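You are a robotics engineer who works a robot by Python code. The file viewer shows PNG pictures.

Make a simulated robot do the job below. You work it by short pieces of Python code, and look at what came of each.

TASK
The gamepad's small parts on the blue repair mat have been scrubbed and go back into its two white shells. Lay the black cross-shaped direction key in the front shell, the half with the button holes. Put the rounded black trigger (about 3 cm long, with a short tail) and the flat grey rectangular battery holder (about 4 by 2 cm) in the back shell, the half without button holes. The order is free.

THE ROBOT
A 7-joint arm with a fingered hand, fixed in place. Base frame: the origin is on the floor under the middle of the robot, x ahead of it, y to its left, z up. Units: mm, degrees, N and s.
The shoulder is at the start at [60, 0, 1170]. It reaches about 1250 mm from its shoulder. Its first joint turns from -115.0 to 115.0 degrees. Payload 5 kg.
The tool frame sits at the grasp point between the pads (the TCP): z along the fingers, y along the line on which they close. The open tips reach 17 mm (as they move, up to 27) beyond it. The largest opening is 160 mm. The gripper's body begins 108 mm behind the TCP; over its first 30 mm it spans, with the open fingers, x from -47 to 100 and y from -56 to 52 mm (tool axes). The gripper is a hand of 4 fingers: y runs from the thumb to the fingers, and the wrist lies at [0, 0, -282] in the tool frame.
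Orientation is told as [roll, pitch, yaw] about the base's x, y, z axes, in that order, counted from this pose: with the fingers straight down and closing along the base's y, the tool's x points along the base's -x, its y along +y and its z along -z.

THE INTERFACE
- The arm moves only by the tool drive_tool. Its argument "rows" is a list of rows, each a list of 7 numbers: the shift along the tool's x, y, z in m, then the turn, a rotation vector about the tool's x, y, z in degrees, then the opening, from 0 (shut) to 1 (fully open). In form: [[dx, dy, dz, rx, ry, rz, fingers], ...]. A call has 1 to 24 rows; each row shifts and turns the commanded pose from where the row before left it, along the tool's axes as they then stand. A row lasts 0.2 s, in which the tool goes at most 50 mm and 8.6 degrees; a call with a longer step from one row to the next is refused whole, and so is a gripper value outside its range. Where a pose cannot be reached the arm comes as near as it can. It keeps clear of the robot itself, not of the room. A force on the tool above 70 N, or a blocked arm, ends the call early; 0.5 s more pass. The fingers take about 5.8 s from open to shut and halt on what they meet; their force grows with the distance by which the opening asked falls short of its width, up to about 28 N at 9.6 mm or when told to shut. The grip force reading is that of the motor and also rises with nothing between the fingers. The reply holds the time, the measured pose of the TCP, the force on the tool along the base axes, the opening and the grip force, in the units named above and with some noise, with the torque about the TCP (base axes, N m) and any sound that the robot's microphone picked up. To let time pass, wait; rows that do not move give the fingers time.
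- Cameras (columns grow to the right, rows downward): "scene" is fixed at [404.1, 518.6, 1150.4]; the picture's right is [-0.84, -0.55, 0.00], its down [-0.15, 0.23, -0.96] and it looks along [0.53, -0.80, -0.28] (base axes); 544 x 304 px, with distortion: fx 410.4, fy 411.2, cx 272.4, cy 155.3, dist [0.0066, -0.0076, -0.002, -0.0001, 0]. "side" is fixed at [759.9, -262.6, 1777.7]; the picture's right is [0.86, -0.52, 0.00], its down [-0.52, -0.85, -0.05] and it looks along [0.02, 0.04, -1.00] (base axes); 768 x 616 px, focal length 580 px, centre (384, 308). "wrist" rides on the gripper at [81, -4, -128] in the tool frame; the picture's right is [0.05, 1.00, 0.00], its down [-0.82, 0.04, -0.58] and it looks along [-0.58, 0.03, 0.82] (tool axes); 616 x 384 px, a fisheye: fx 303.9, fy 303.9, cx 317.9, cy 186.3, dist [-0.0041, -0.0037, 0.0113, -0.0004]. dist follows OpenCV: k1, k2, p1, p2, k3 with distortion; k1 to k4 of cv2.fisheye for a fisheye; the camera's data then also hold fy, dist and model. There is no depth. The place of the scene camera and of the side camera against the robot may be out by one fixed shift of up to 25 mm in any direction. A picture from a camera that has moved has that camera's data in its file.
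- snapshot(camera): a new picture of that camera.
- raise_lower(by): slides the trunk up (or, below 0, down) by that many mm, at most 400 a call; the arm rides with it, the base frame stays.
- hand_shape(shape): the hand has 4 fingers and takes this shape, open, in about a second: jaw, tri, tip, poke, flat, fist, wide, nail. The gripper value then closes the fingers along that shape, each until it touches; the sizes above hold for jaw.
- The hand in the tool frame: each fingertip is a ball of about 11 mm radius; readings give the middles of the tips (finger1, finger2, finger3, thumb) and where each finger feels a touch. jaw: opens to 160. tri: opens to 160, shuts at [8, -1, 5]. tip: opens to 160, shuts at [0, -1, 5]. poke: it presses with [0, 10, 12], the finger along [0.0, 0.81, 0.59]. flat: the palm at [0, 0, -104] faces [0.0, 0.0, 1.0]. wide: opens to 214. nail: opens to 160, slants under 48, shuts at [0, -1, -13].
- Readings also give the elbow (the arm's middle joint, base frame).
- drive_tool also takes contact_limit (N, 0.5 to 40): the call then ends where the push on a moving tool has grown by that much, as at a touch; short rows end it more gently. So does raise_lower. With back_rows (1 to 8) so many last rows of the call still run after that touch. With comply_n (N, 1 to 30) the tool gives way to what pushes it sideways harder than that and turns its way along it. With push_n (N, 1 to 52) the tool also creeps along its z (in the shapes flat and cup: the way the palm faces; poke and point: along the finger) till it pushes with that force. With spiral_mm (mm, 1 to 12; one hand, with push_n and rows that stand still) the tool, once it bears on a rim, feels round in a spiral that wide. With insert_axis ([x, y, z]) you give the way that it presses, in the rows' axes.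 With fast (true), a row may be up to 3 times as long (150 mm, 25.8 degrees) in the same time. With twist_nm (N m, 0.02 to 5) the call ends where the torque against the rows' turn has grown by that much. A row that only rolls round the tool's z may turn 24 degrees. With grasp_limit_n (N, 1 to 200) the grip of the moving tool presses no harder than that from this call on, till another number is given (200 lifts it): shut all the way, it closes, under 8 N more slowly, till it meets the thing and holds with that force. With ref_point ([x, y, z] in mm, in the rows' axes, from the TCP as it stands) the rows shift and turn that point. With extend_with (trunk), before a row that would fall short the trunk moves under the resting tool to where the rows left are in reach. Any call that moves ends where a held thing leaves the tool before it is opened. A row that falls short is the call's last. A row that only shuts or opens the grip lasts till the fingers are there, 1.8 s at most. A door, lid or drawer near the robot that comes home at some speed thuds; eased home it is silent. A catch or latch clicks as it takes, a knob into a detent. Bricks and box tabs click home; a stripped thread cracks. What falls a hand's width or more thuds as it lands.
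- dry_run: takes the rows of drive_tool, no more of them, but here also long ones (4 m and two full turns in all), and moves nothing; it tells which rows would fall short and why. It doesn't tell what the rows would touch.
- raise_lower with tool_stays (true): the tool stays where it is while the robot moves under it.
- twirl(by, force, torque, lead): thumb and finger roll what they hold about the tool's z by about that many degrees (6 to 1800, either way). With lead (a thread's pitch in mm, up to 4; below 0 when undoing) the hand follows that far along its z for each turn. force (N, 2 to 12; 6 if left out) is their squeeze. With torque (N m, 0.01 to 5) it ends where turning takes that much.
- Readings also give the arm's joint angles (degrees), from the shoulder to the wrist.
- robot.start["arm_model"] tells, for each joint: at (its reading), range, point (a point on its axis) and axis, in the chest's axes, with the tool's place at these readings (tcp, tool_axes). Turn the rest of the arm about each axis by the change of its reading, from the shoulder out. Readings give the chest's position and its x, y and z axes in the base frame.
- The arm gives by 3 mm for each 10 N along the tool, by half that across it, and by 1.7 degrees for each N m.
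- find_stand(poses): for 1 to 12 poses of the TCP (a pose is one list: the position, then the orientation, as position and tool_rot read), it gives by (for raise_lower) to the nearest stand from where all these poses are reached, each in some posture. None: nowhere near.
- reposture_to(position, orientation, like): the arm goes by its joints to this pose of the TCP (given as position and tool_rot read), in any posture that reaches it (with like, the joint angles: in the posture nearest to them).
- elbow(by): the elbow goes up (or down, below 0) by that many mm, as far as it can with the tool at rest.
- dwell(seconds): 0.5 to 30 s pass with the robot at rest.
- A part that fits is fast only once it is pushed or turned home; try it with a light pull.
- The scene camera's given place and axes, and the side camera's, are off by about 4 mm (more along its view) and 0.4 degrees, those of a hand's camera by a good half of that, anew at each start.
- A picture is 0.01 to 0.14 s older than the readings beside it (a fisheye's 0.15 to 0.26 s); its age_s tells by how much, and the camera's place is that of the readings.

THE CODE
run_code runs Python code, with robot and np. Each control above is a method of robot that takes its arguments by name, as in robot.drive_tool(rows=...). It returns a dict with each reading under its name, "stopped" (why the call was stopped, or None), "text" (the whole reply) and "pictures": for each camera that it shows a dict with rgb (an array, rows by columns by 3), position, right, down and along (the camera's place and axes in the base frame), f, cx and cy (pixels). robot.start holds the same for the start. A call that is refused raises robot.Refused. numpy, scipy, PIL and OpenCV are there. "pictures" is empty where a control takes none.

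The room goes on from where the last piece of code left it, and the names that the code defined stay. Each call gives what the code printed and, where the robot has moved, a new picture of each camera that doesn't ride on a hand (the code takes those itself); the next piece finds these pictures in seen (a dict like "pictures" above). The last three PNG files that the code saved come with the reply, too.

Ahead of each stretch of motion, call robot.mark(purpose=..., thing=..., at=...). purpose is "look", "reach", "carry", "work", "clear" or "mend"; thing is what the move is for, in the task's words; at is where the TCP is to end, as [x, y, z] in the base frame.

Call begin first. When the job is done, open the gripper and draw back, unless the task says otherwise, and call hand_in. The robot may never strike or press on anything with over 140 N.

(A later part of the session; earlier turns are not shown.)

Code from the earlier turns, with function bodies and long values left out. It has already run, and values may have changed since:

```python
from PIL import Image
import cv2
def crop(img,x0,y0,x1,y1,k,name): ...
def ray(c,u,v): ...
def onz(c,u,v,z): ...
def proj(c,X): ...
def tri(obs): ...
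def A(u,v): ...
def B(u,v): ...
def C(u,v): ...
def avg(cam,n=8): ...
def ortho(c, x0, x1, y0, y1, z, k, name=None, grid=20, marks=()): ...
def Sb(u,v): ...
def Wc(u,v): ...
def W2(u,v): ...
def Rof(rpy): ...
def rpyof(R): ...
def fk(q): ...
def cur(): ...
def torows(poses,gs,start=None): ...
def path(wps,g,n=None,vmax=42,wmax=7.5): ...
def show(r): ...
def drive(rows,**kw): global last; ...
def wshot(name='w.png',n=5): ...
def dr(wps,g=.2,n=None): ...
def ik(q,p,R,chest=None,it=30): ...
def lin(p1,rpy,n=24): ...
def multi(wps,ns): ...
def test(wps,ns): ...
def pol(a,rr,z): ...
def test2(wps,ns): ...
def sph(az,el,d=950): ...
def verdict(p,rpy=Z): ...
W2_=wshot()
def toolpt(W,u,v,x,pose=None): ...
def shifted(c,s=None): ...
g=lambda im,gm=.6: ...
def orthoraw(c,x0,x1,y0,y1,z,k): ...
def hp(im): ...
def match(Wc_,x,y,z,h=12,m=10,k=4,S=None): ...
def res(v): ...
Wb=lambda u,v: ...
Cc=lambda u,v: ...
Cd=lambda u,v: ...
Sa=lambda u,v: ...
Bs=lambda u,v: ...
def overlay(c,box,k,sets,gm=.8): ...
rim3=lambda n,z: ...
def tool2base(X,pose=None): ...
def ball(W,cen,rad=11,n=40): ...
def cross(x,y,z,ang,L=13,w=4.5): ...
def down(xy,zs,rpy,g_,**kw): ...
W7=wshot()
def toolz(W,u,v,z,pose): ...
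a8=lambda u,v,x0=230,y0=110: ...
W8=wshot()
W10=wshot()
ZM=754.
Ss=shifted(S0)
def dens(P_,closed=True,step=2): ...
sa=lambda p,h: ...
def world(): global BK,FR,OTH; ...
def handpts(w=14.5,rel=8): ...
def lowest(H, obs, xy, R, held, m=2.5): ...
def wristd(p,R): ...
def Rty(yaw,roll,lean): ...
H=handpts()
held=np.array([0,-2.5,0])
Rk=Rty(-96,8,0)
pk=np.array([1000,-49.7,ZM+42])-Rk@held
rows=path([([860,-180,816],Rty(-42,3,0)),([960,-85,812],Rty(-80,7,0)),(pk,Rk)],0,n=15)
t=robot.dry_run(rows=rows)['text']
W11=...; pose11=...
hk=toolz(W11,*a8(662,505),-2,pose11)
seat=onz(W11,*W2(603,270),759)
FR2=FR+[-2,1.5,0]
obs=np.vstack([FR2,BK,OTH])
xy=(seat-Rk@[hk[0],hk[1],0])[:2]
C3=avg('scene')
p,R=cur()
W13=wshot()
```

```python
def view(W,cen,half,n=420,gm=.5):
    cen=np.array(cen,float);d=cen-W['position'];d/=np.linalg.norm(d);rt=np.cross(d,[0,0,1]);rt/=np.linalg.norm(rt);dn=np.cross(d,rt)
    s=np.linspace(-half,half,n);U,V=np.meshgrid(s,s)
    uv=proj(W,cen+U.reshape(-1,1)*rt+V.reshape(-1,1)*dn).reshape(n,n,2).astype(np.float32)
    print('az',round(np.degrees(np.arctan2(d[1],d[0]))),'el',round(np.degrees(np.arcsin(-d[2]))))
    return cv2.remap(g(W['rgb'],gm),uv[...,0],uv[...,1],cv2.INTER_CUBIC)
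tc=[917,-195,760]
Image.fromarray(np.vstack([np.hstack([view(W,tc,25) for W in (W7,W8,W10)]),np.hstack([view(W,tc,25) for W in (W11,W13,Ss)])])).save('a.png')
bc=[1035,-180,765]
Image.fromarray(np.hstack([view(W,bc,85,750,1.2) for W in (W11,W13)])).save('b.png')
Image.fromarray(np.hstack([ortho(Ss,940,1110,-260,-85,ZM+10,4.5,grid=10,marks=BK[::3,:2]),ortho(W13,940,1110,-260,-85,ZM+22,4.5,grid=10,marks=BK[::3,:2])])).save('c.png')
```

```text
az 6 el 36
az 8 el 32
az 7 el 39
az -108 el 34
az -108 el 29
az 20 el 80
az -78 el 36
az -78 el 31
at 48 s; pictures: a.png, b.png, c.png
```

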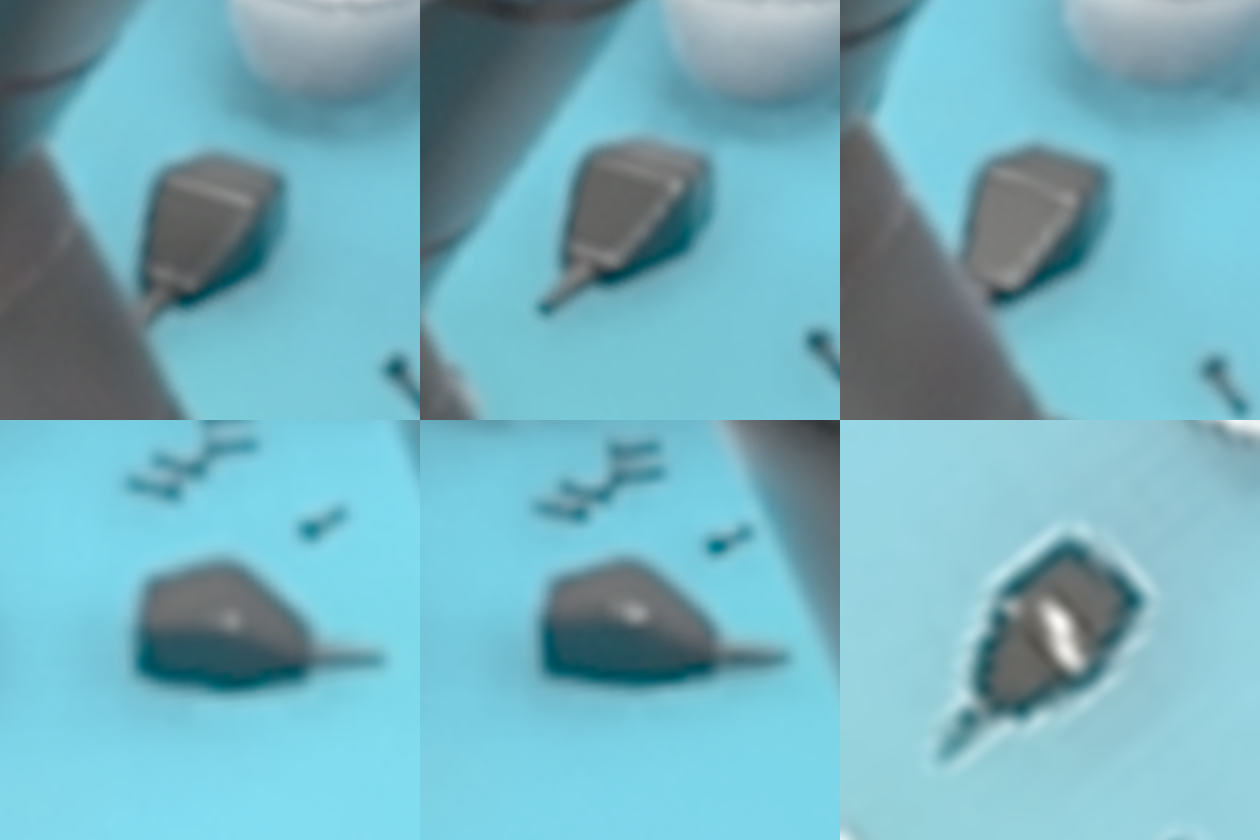

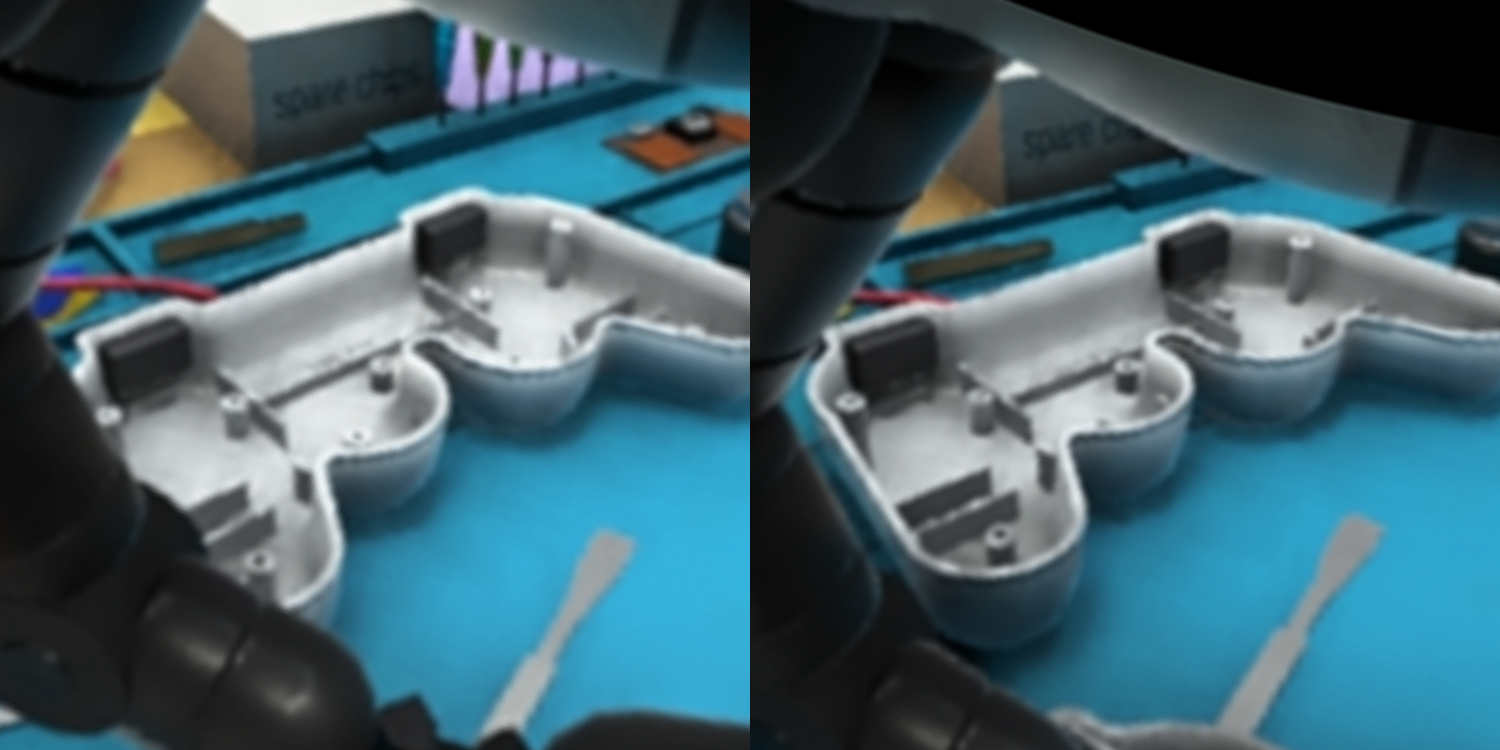

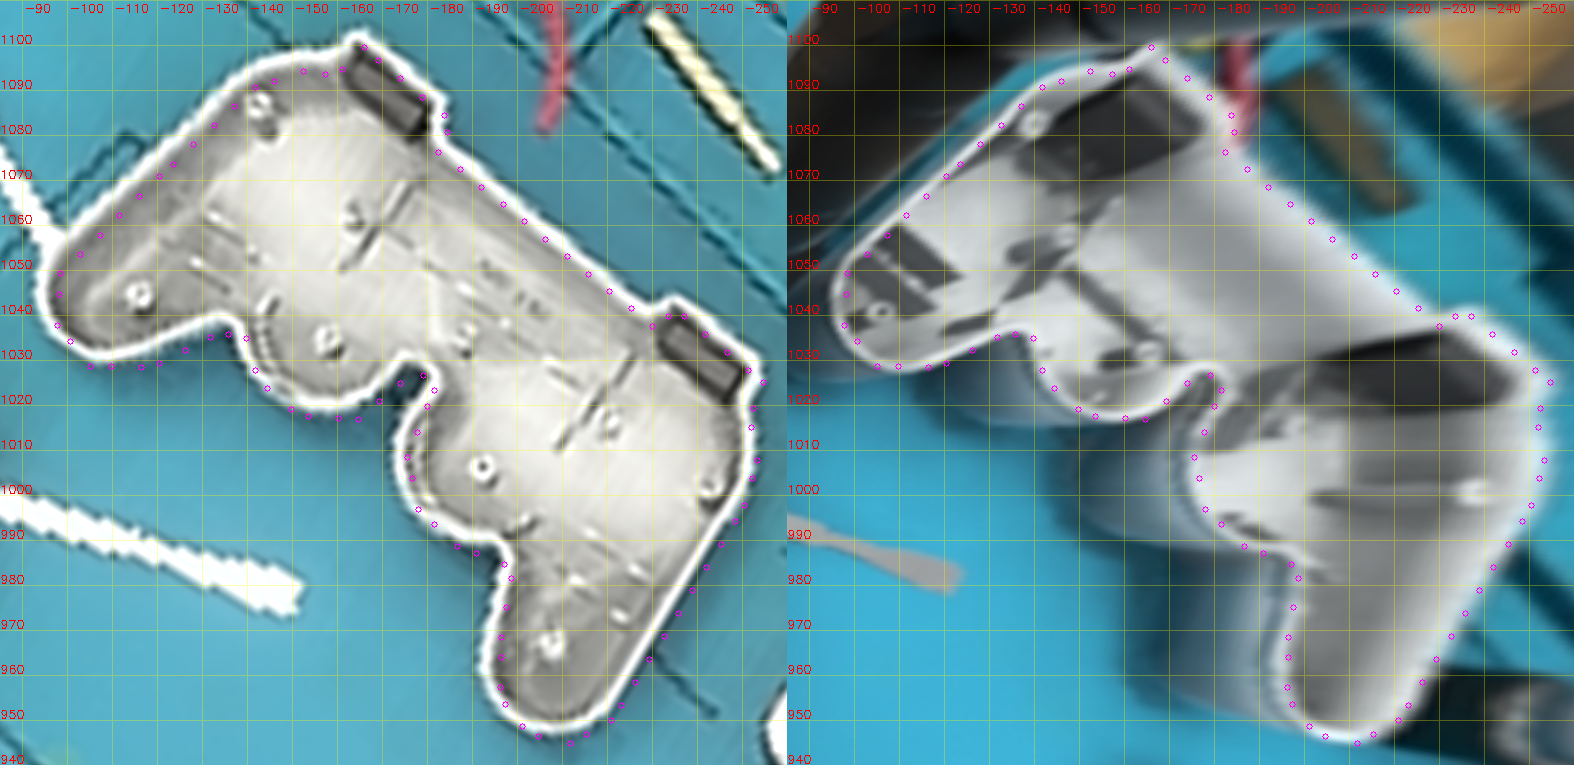

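```python
def P3(L,h): return [[x,y,ZM+h] for x,y in L]
INN=np.vstack([P3([(1035,-179),(1061,-154),(1016,-210),(1034,-148),(1006,-182),(1044,-106),(967,-198)],13),P3([(1084,-134),(1082,-136),(999,-235),(1000,-232)],21),
 dens(P3([(1070,-167),(1050,-151)],10),False),dens(P3([(1031,-215),(1010,-199)],10),False),dens(P3([(1065,-119),(1052,-134)],11),False),dens(P3([(1054,-116),(1044,-130)],11),False),dens(P3([(993,-204),(981,-220)],11),False),dens(P3([(984,-199),(972,-215)],11),False),
 dens(P3([(1090,-156),(1078,-170)],21),False),dens(P3([(1032,-222),(1020,-238)],21),False)])
RW=dens([onz(Ss,532,216,ZM+12),onz(Ss,560,192,ZM+15),onz(Ss,573,187,ZM+15)],False)
obs=np.vstack([FR2,BK,OTH,INN,RW])
def withbox(H,hx,hy,zc,r=1.):
    return np.vstack([H,[[x,y,zc,r] for x in np.linspace(-hx,hx,5) for y in np.linspace(-hy,hy,5)-2]])
def search(H,xy,yaws,rolls,leans,held,m=2,lim=951,n=6):
    best=[]
    for yaw in yaws:
        for roll in rolls:
            for lean in leans:
                R=Rty(yaw,roll,lean)
                if wristd(np.r_[xy,ZM+14]-R@held,R)<lim:best.append((round(float(lowest(H,obs,np.array(xy),R,held,m)),1),yaw,roll,lean))
    print(xy,sorted(best)[:n])
HB=withbox(handpts(30,7),11,19,-3)
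print('long pinch')
for xy in [(1043,-193),(1040,-191),(1046,-189),(1043,-187),(1040,-197),(1037,-195)]:
    search(HB,xy,[-47,-42,-37,-32,-27],[0,3,6,9],[6,9,12,15,18],held)
HA=withbox(handpts(14,7),19,11,-3)
print('narrow pinch')
for xy in [(1068,-144),(1046,-160),(1020,-193),(1003,-220)]:
    search(HA,xy,[-57,-47,-37,-27,-17],[0,4,8,12],[4,8,12,16],held)
hc=[841,-191,758]
Image.fromarray(np.hstack([ortho(W2_,810,875,-225,-160,ZM+6,10,grid=10),ortho(Ss,810,875,-225,-160,ZM+6,10,grid=10)])).save('a.png')
S2=shifted(avg('side'))
def spare(xy,yaw):
    R=Rof([0,0,yaw]);return [(*(np.r_[xy,0]+R@[x,y,0])[:2],r_) for x,y,r_ in [(30,124,11),(30,110,11),(-30,124,11),(-30,101,11),(0,33,11),(0,-36,12.5),(0,57,12),(0,-60,14)]]
ortho(S2,770,1030,-290,-30,ZM+3,4,'b.png',marks=spare((843,-192),-43));
```

```text
long pinch
(1043, -193) [(14.3, -42, 3, 12), (14.8, -42, 3, 15), (15.2, -47, 3, 12), (15.2, -42, 3, 18), (15.5, -47, 3, 15), (15.8, -47, 3, 18)]
(1040, -191) [(14.7, -37, 3, 12), (15.1, -37, 3, 15), (15.2, -32, 3, 15), (15.4, -42, 3, 12), (15.6, -47, 3, 12), (15.6, -42, 3, 15)]
(1046, -189) [(13.4, -42, 3, 12), (13.8, -42, 3, 15), (14.2, -42, 3, 18), (14.3, -47, 3, 15), (14.6, -47, 3, 18), (15.2, -42, 6, 12)]
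(1043, -187) [(15.0, -32, 3, 12), (15.1, -37, 3, 12), (15.1, -32, 3, 15), (15.2, -47, 3, 12), (15.3, -42, 3, 12), (15.7, -37, 3, 15)]
(1040, -197) [(14.9, -47, 3, 12), (15.1, -47, 3, 15), (15.3, -42, 3, 12), (15.4, -47, 3, 18), (15.7, -42, 3, 15), (16.0, -42, 3, 18)]
(1037, -195) [(15.1, -47, 3, 12), (15.2, -32, 3, 15), (15.3, -47, 3, 15), (15.4, -42, 3, 12), (15.4, -42, 3, 15), (15.5, -47, 3, 18)]
narrow pinch
(1068, -144) [(19.0, -17, 12, 16), (19.4, -27, 12, 12), (20.6, -17, 8, 16), (20.9, -27, 8, 16), (21.1, -37, 8, 16), (21.3, -27, 12, 16)]
(1046, -160) [(22.8, -47, 0, 16), (23.3, -17, 8, 12), (23.6, -17, 12, 12), (23.8, -37, 4, 12), (24.1, -57, 4, 12), (24.1, -17, 4, 12)]
(1020, -193) [(21.6, -27, 12, 4), (21.7, -37, 12, 4), (21.8, -47, 12, 4), (22.0, -27, 12, 8), (22.2, -37, 8, 4), (22.2, -17, 12, 8)]
(1003, -220) [(21.4, -17, 0, 16), (22.5, -17, 4, 4), (22.8, -17, 4, 8), (23.0, -17, 4, 12), (23.3, -17, 0, 12), (23.4, -17, 4, 16)]
at 48 s; pictures: a.png, b.png
```

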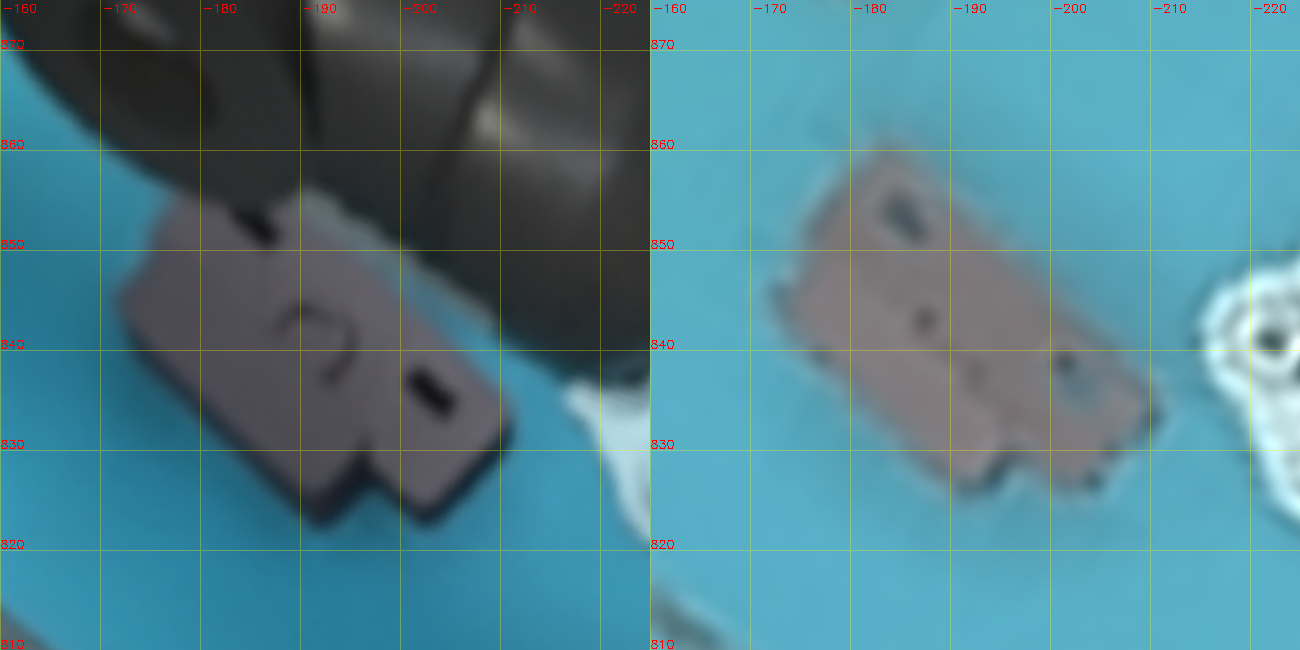

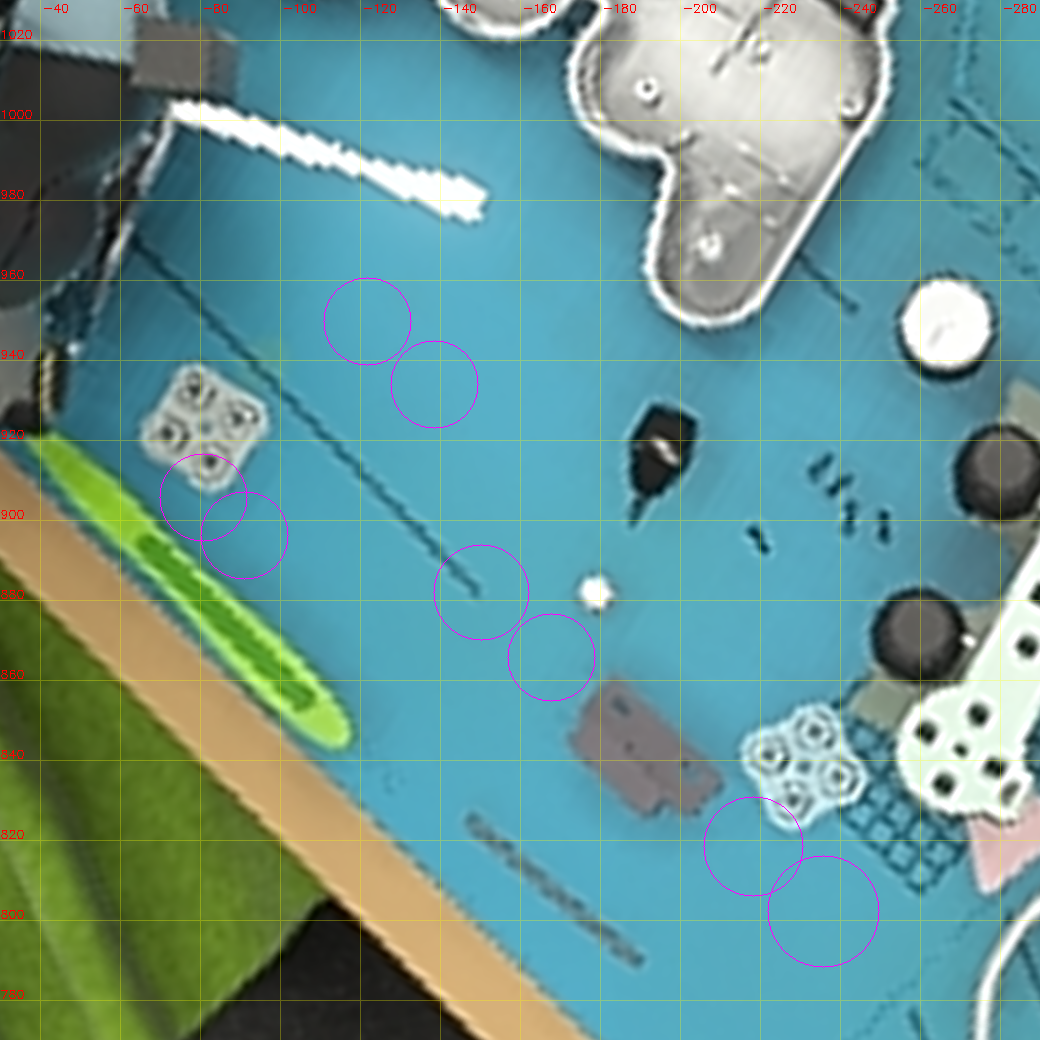

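```python
p,R=cur()
Rh=Rty(-44,2,0)
robot.mark(purpose='clear',thing='black cross-shaped direction key',at=[float(p[0]),float(p[1]),792.])
up=torows([(p+[0,0,z],R) for z in (4,13,26)],[21/160]*3)
drive(up)
robot.mark(purpose='reach',thing='flat grey rectangular battery holder',at=[842,-191,755])
rows=path([([975,-72,812],Rty(-86,7,0)),([875,-162,808],Rty(-50,3,0)),([842,-191,782],Rh)],42/160,n=12)
t=robot.dry_run(rows=rows)['text'];print(t)
if 'every row' in t:
    drive(rows);W14=wshot();pose14=cur()
    ortho(W14,805,880,-230,-155,ZM+6,10,'a.png',grid=10)
```

```text
stopped None
time_s 49.0
position [1001.5, -47.6, 793.9]
tool_rot [8.2, -0.1, -96.3]
ft_force [-0.1, 0.8, 0.6]
ft_torque [0.0, -0.02, 0.01]
opening 20.4
grip_force 0.1
fingertips [[30.2, 124.6, -14.1], [-0.5, 21.2, -11.2], [-29.7, 123.6, -15.1], [0.6, -22.9, -14.2]]
joint angles [2.3, 68.5, -1.2, 51.0, 0.6, 52.4, 3.4]
joints allow a turn about the tool's z of [190.0, -190.0]
every row is in reach
fingertips at the last pose, as now bent (base frame): [[907.0, -82.0, 801.0], [856.0, -178.0, 793.0], [949.0, -124.0, 801.0], [826.0, -209.0, 795.0]]
stopped None
time_s 51.9
position [841.5, -192.9, 782.0]
tool_rot [2.1, 0.2, -44.1]
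ft_force [1.2, -0.2, 0.3]
ft_torque [0.0, -0.01, -0.04]
opening 40.3
grip_force 0.1
fingertips [[30.2, 124.6, -14.1], [-0.1, 32.1, -11.6], [-29.7, 123.6, -15.1], [0.4, -34.3, -14.5]]
joint angles [21.5, 57.6, 11.7, 77.5, -11.2, 45.1, -53.3]
joints allow a turn about the tool's z of [270.0, -140.0]
at 52 s; pictures: scene, side, w.png, a.png
```

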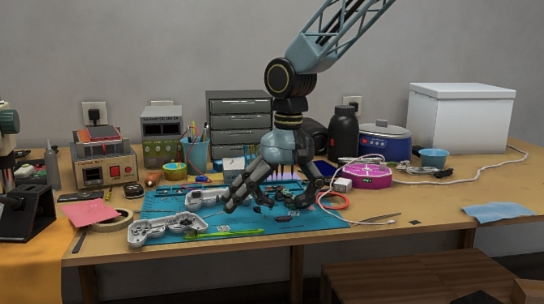

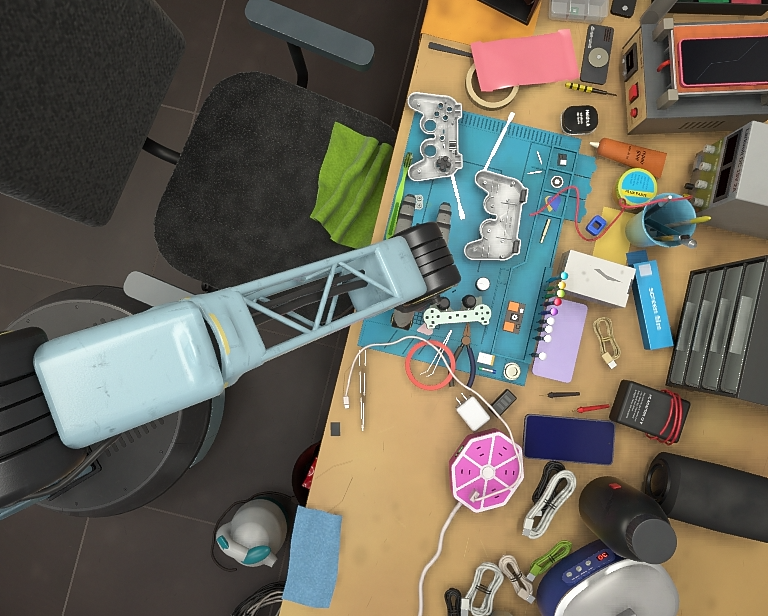

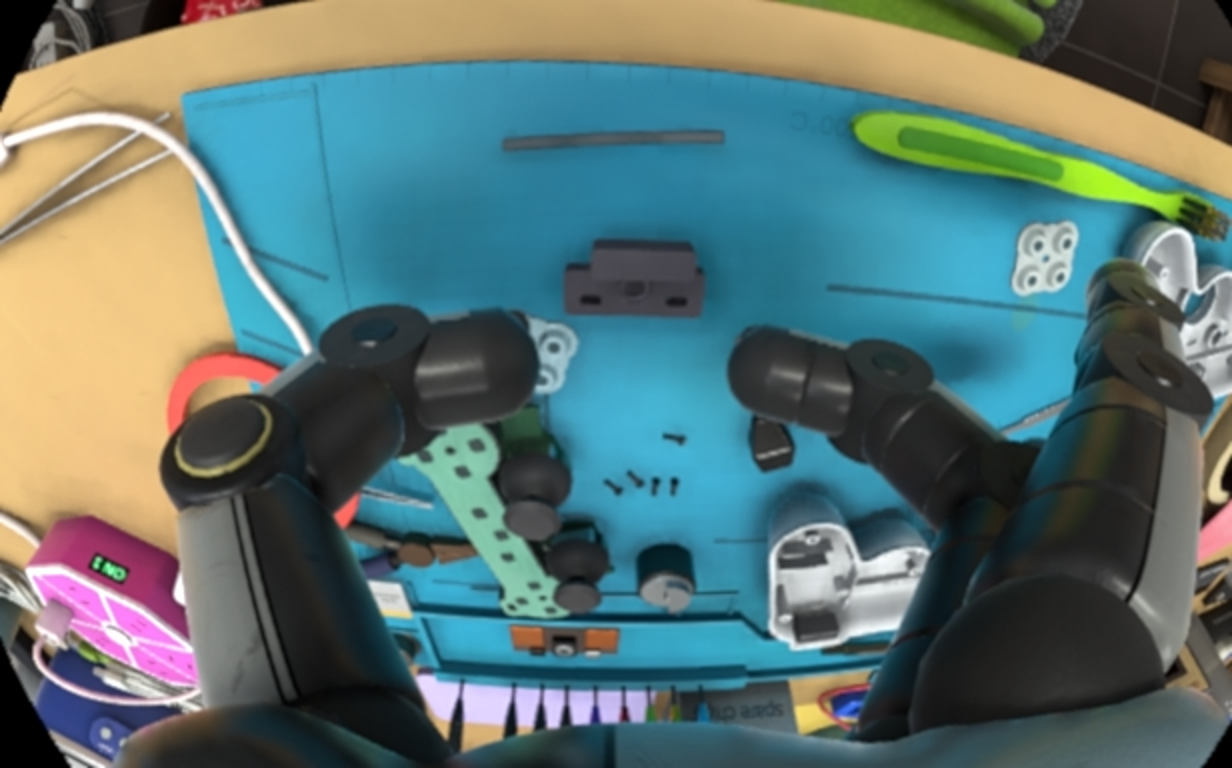

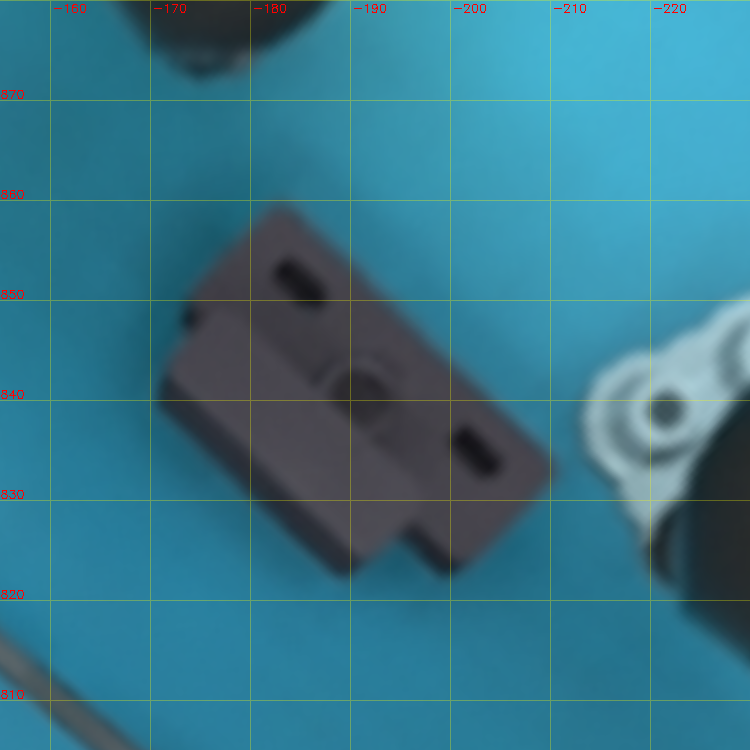

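```python
r=down((842,-190.9),[777,772,767,763,760,758,756.5,755,753.5,752,750.5,749],Rh,42/160,contact_limit=2)
W15=wshot();crop(g(W15['rgb'],.5),230,110,400,220,8,'a.png')
```

```text
stopped stopped in row 11: the force on the tool changed by as much as was asked; the commanded pose now lies on the row's line, as far along as the tool got
time_s 54.7
position [841.2, -191.6, 751.7]
tool_rot [1.9, -0.4, -44.1]
ft_force [0.0, -0.9, 1.1]
ft_torque [-0.02, -0.01, -0.01]
opening 41.0
grip_force 0.0
fingertips [[30.2, 124.6, -14.1], [-0.1, 32.1, -11.6], [-29.7, 123.6, -15.1], [0.4, -34.3, -14.5]]
joint angles [20.9, 59.7, 11.0, 77.4, -11.7, 42.8, -52.7]
touch [None, None, None, [-0.2, -34.5, -0.6]]
joints allow a turn about the tool's z of [270.0, -140.0]
stopped in row 11 the force on the tool changed by as much as was asked; the commanded pose now lies on the row's line, as far along as the tool got
at 55 s; pictures: scene, side, w.png, a.png
```

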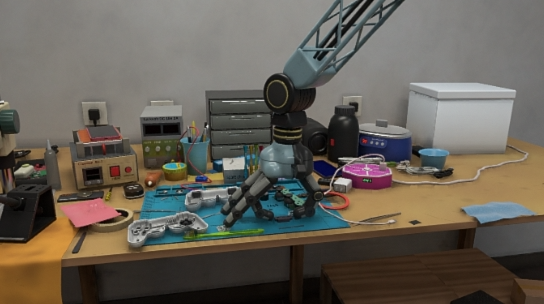

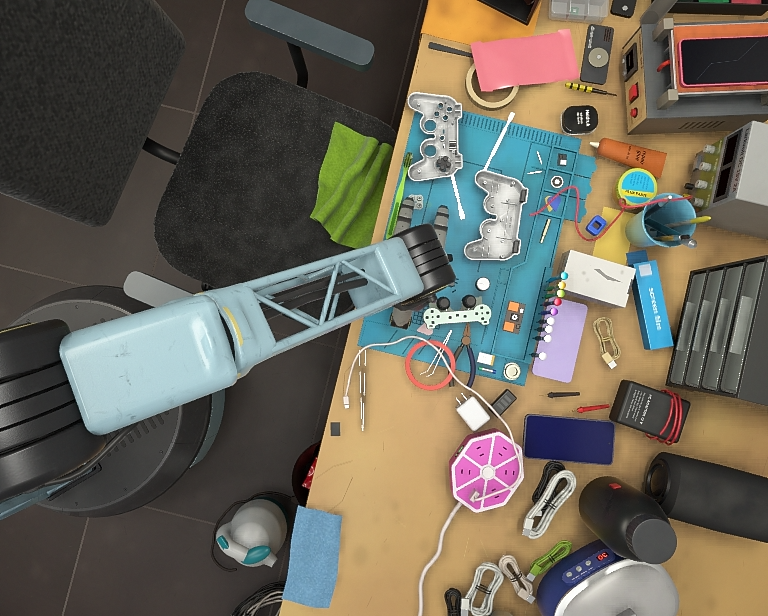

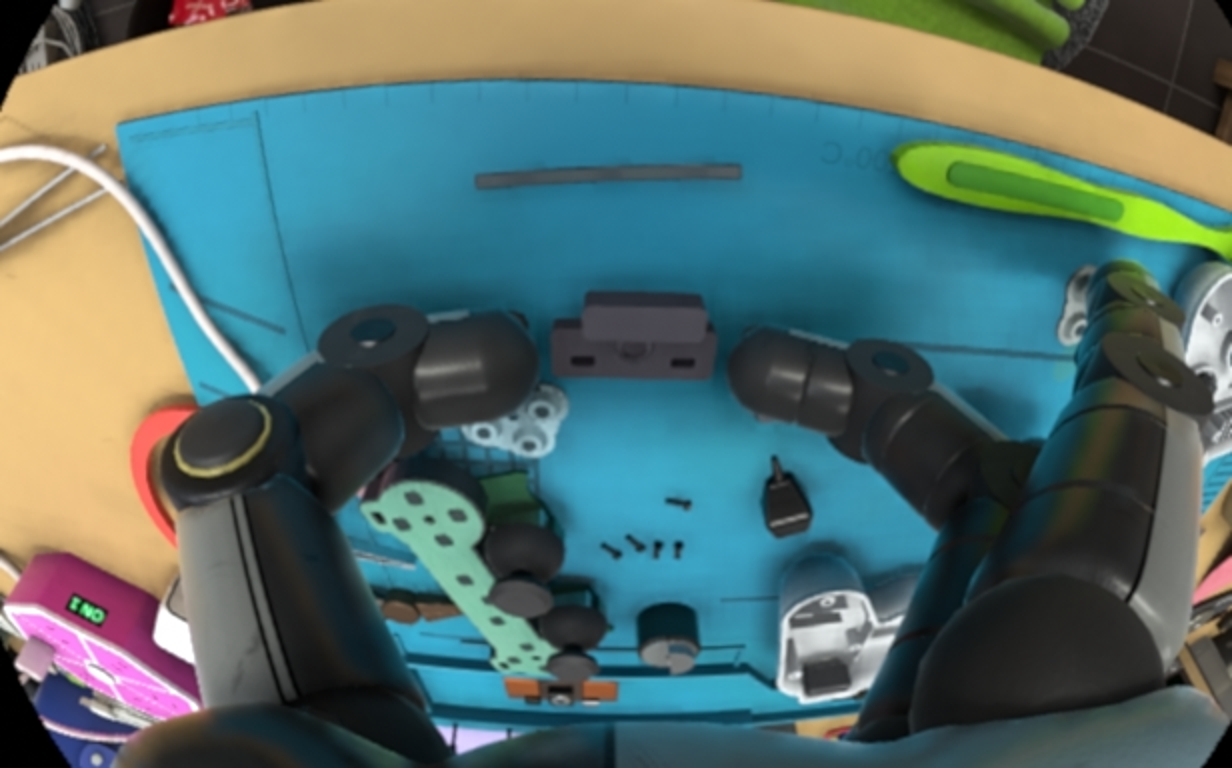

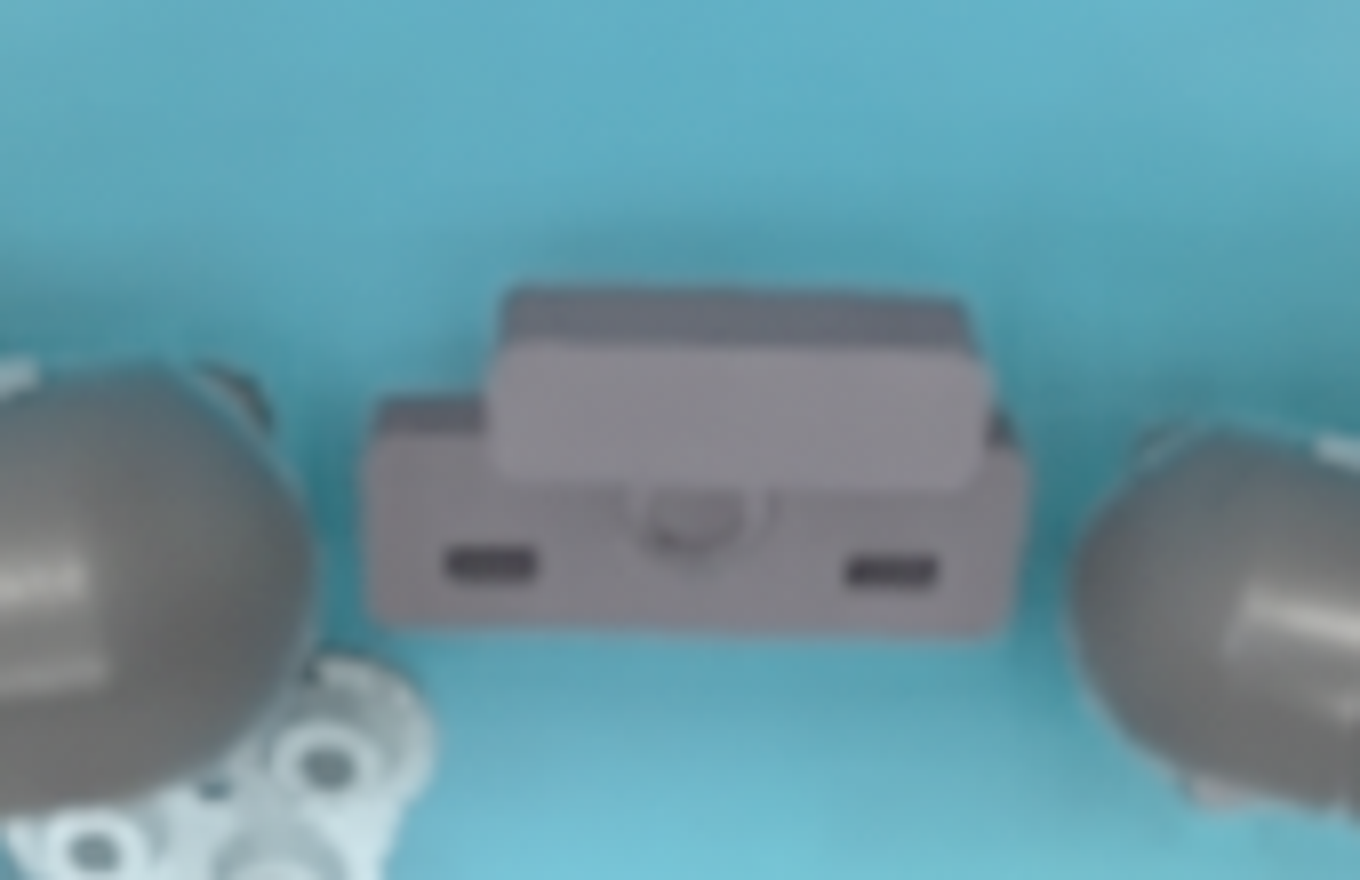

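```python
r=drive([[0,0,0,0,0,0,42/160]]*2+[[0,0,0,0,0,0,0]]*2,grasp_limit_n=5,push_n=3)
W16=wshot();crop(g(W16['rgb'],.5),230,110,400,220,8,'a.png')
```

```text
stopped None
time_s 56.6
position [843.1, -190.5, 753.3]
tool_rot [2.4, -0.4, -44.1]
ft_force [0.7, 1.6, 4.9]
ft_torque [0.32, -0.34, 0.01]
opening 31.2
grip_force 4.7
fingertips [[29.7, 111.8, -5.0], [-0.2, 24.8, -12.7], [-29.6, 111.0, -4.4], [-0.5, -28.8, -13.7]]
joint angles [21.1, 59.6, 11.2, 77.5, -11.6, 42.4, -52.9]
mean force [0.06, -0.1, 2.8]
touch [[29.6, 111.2, 3.9], [-1.6, 17.9, -3.2], [-29.6, 109.6, 4.7], [0.0, -21.4, -3.5]]
joints allow a turn about the tool's z of [270.0, -140.0]
at 57 s; pictures: scene, side, w.png, a.png
```

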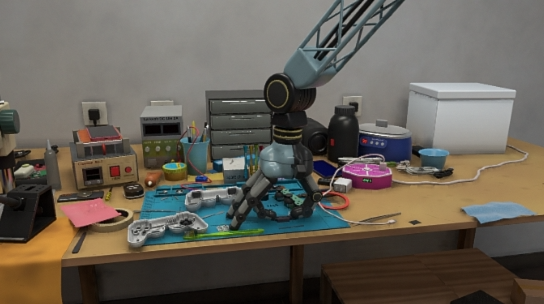

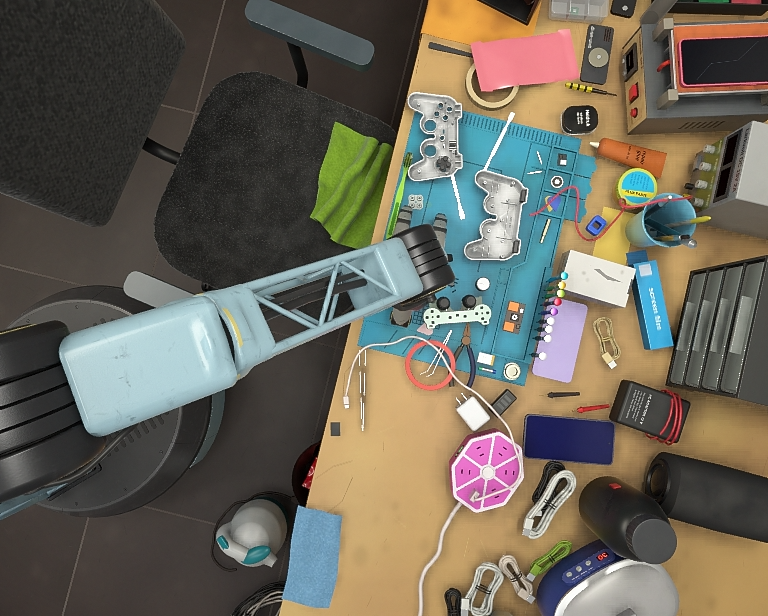

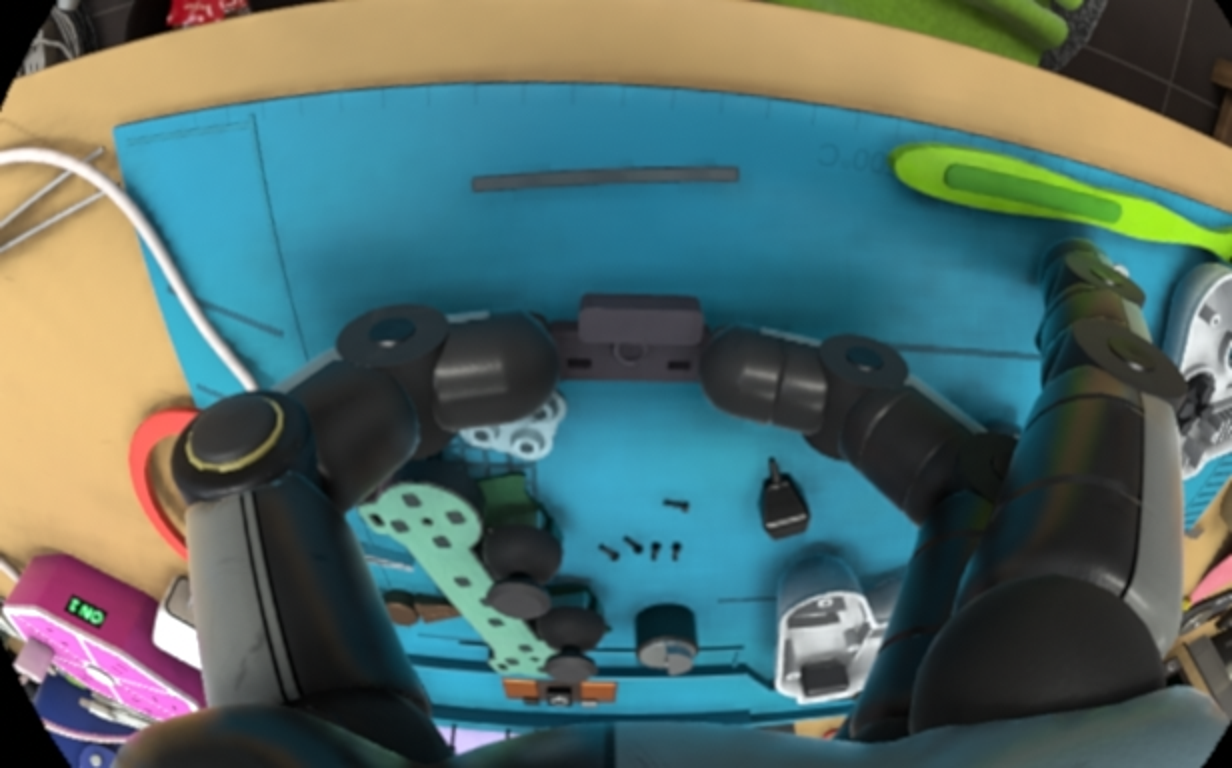

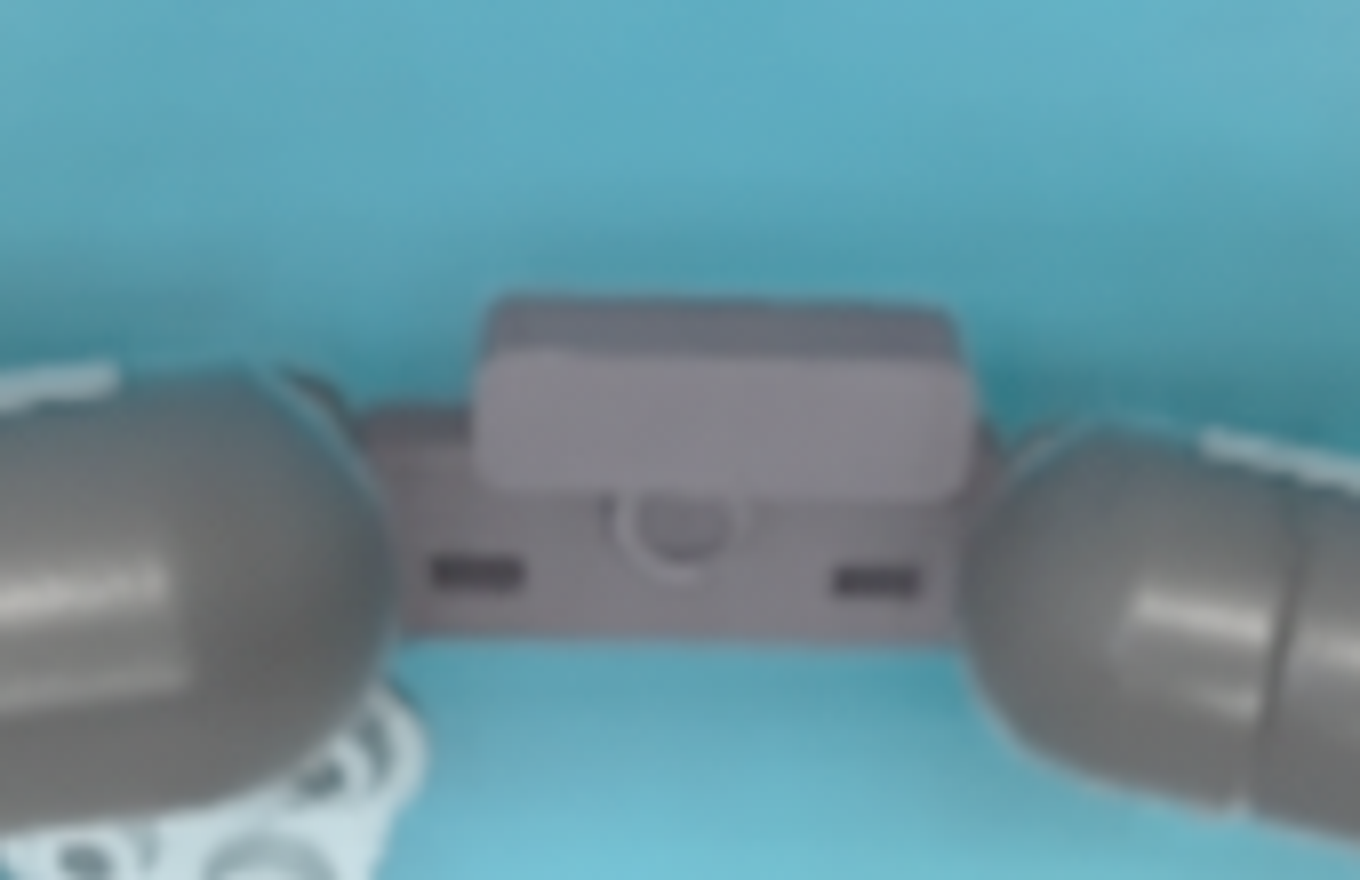

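```python
robot.mark(purpose='carry',thing='flat grey rectangular battery holder',at=[1047,-190,768])
r=drive([[0,0,-.005,0,0,0,0]]+[[0,0,-.008,0,0,0,0]]*3)
W17=wshot();pose17=cur();crop(g(W17['rgb'],.5),230,110,400,220,8,'a.png')
```

```text
stopped None
time_s 58.0
position [840.5, -191.3, 779.4]
tool_rot [2.0, -0.4, -44.1]
ft_force [0.0, -0.5, -0.8]
ft_torque [0.04, -0.01, -0.02]
opening 29.0
grip_force 4.8
fingertips [[29.8, 100.3, 2.5], [0.1, 25.2, -10.6], [-30.5, 101.8, 1.6], [-0.5, -28.8, -13.7]]
joint angles [21.2, 57.4, 11.3, 78.2, -11.5, 44.2, -52.9]
touch [None, [-1.2, 19.0, -2.3], None, [-1.4, -20.0, -2.8]]
joints allow a turn about the tool's z of [270.0, -140.0]
at 58 s; pictures: scene, side, w.png, a.png
```

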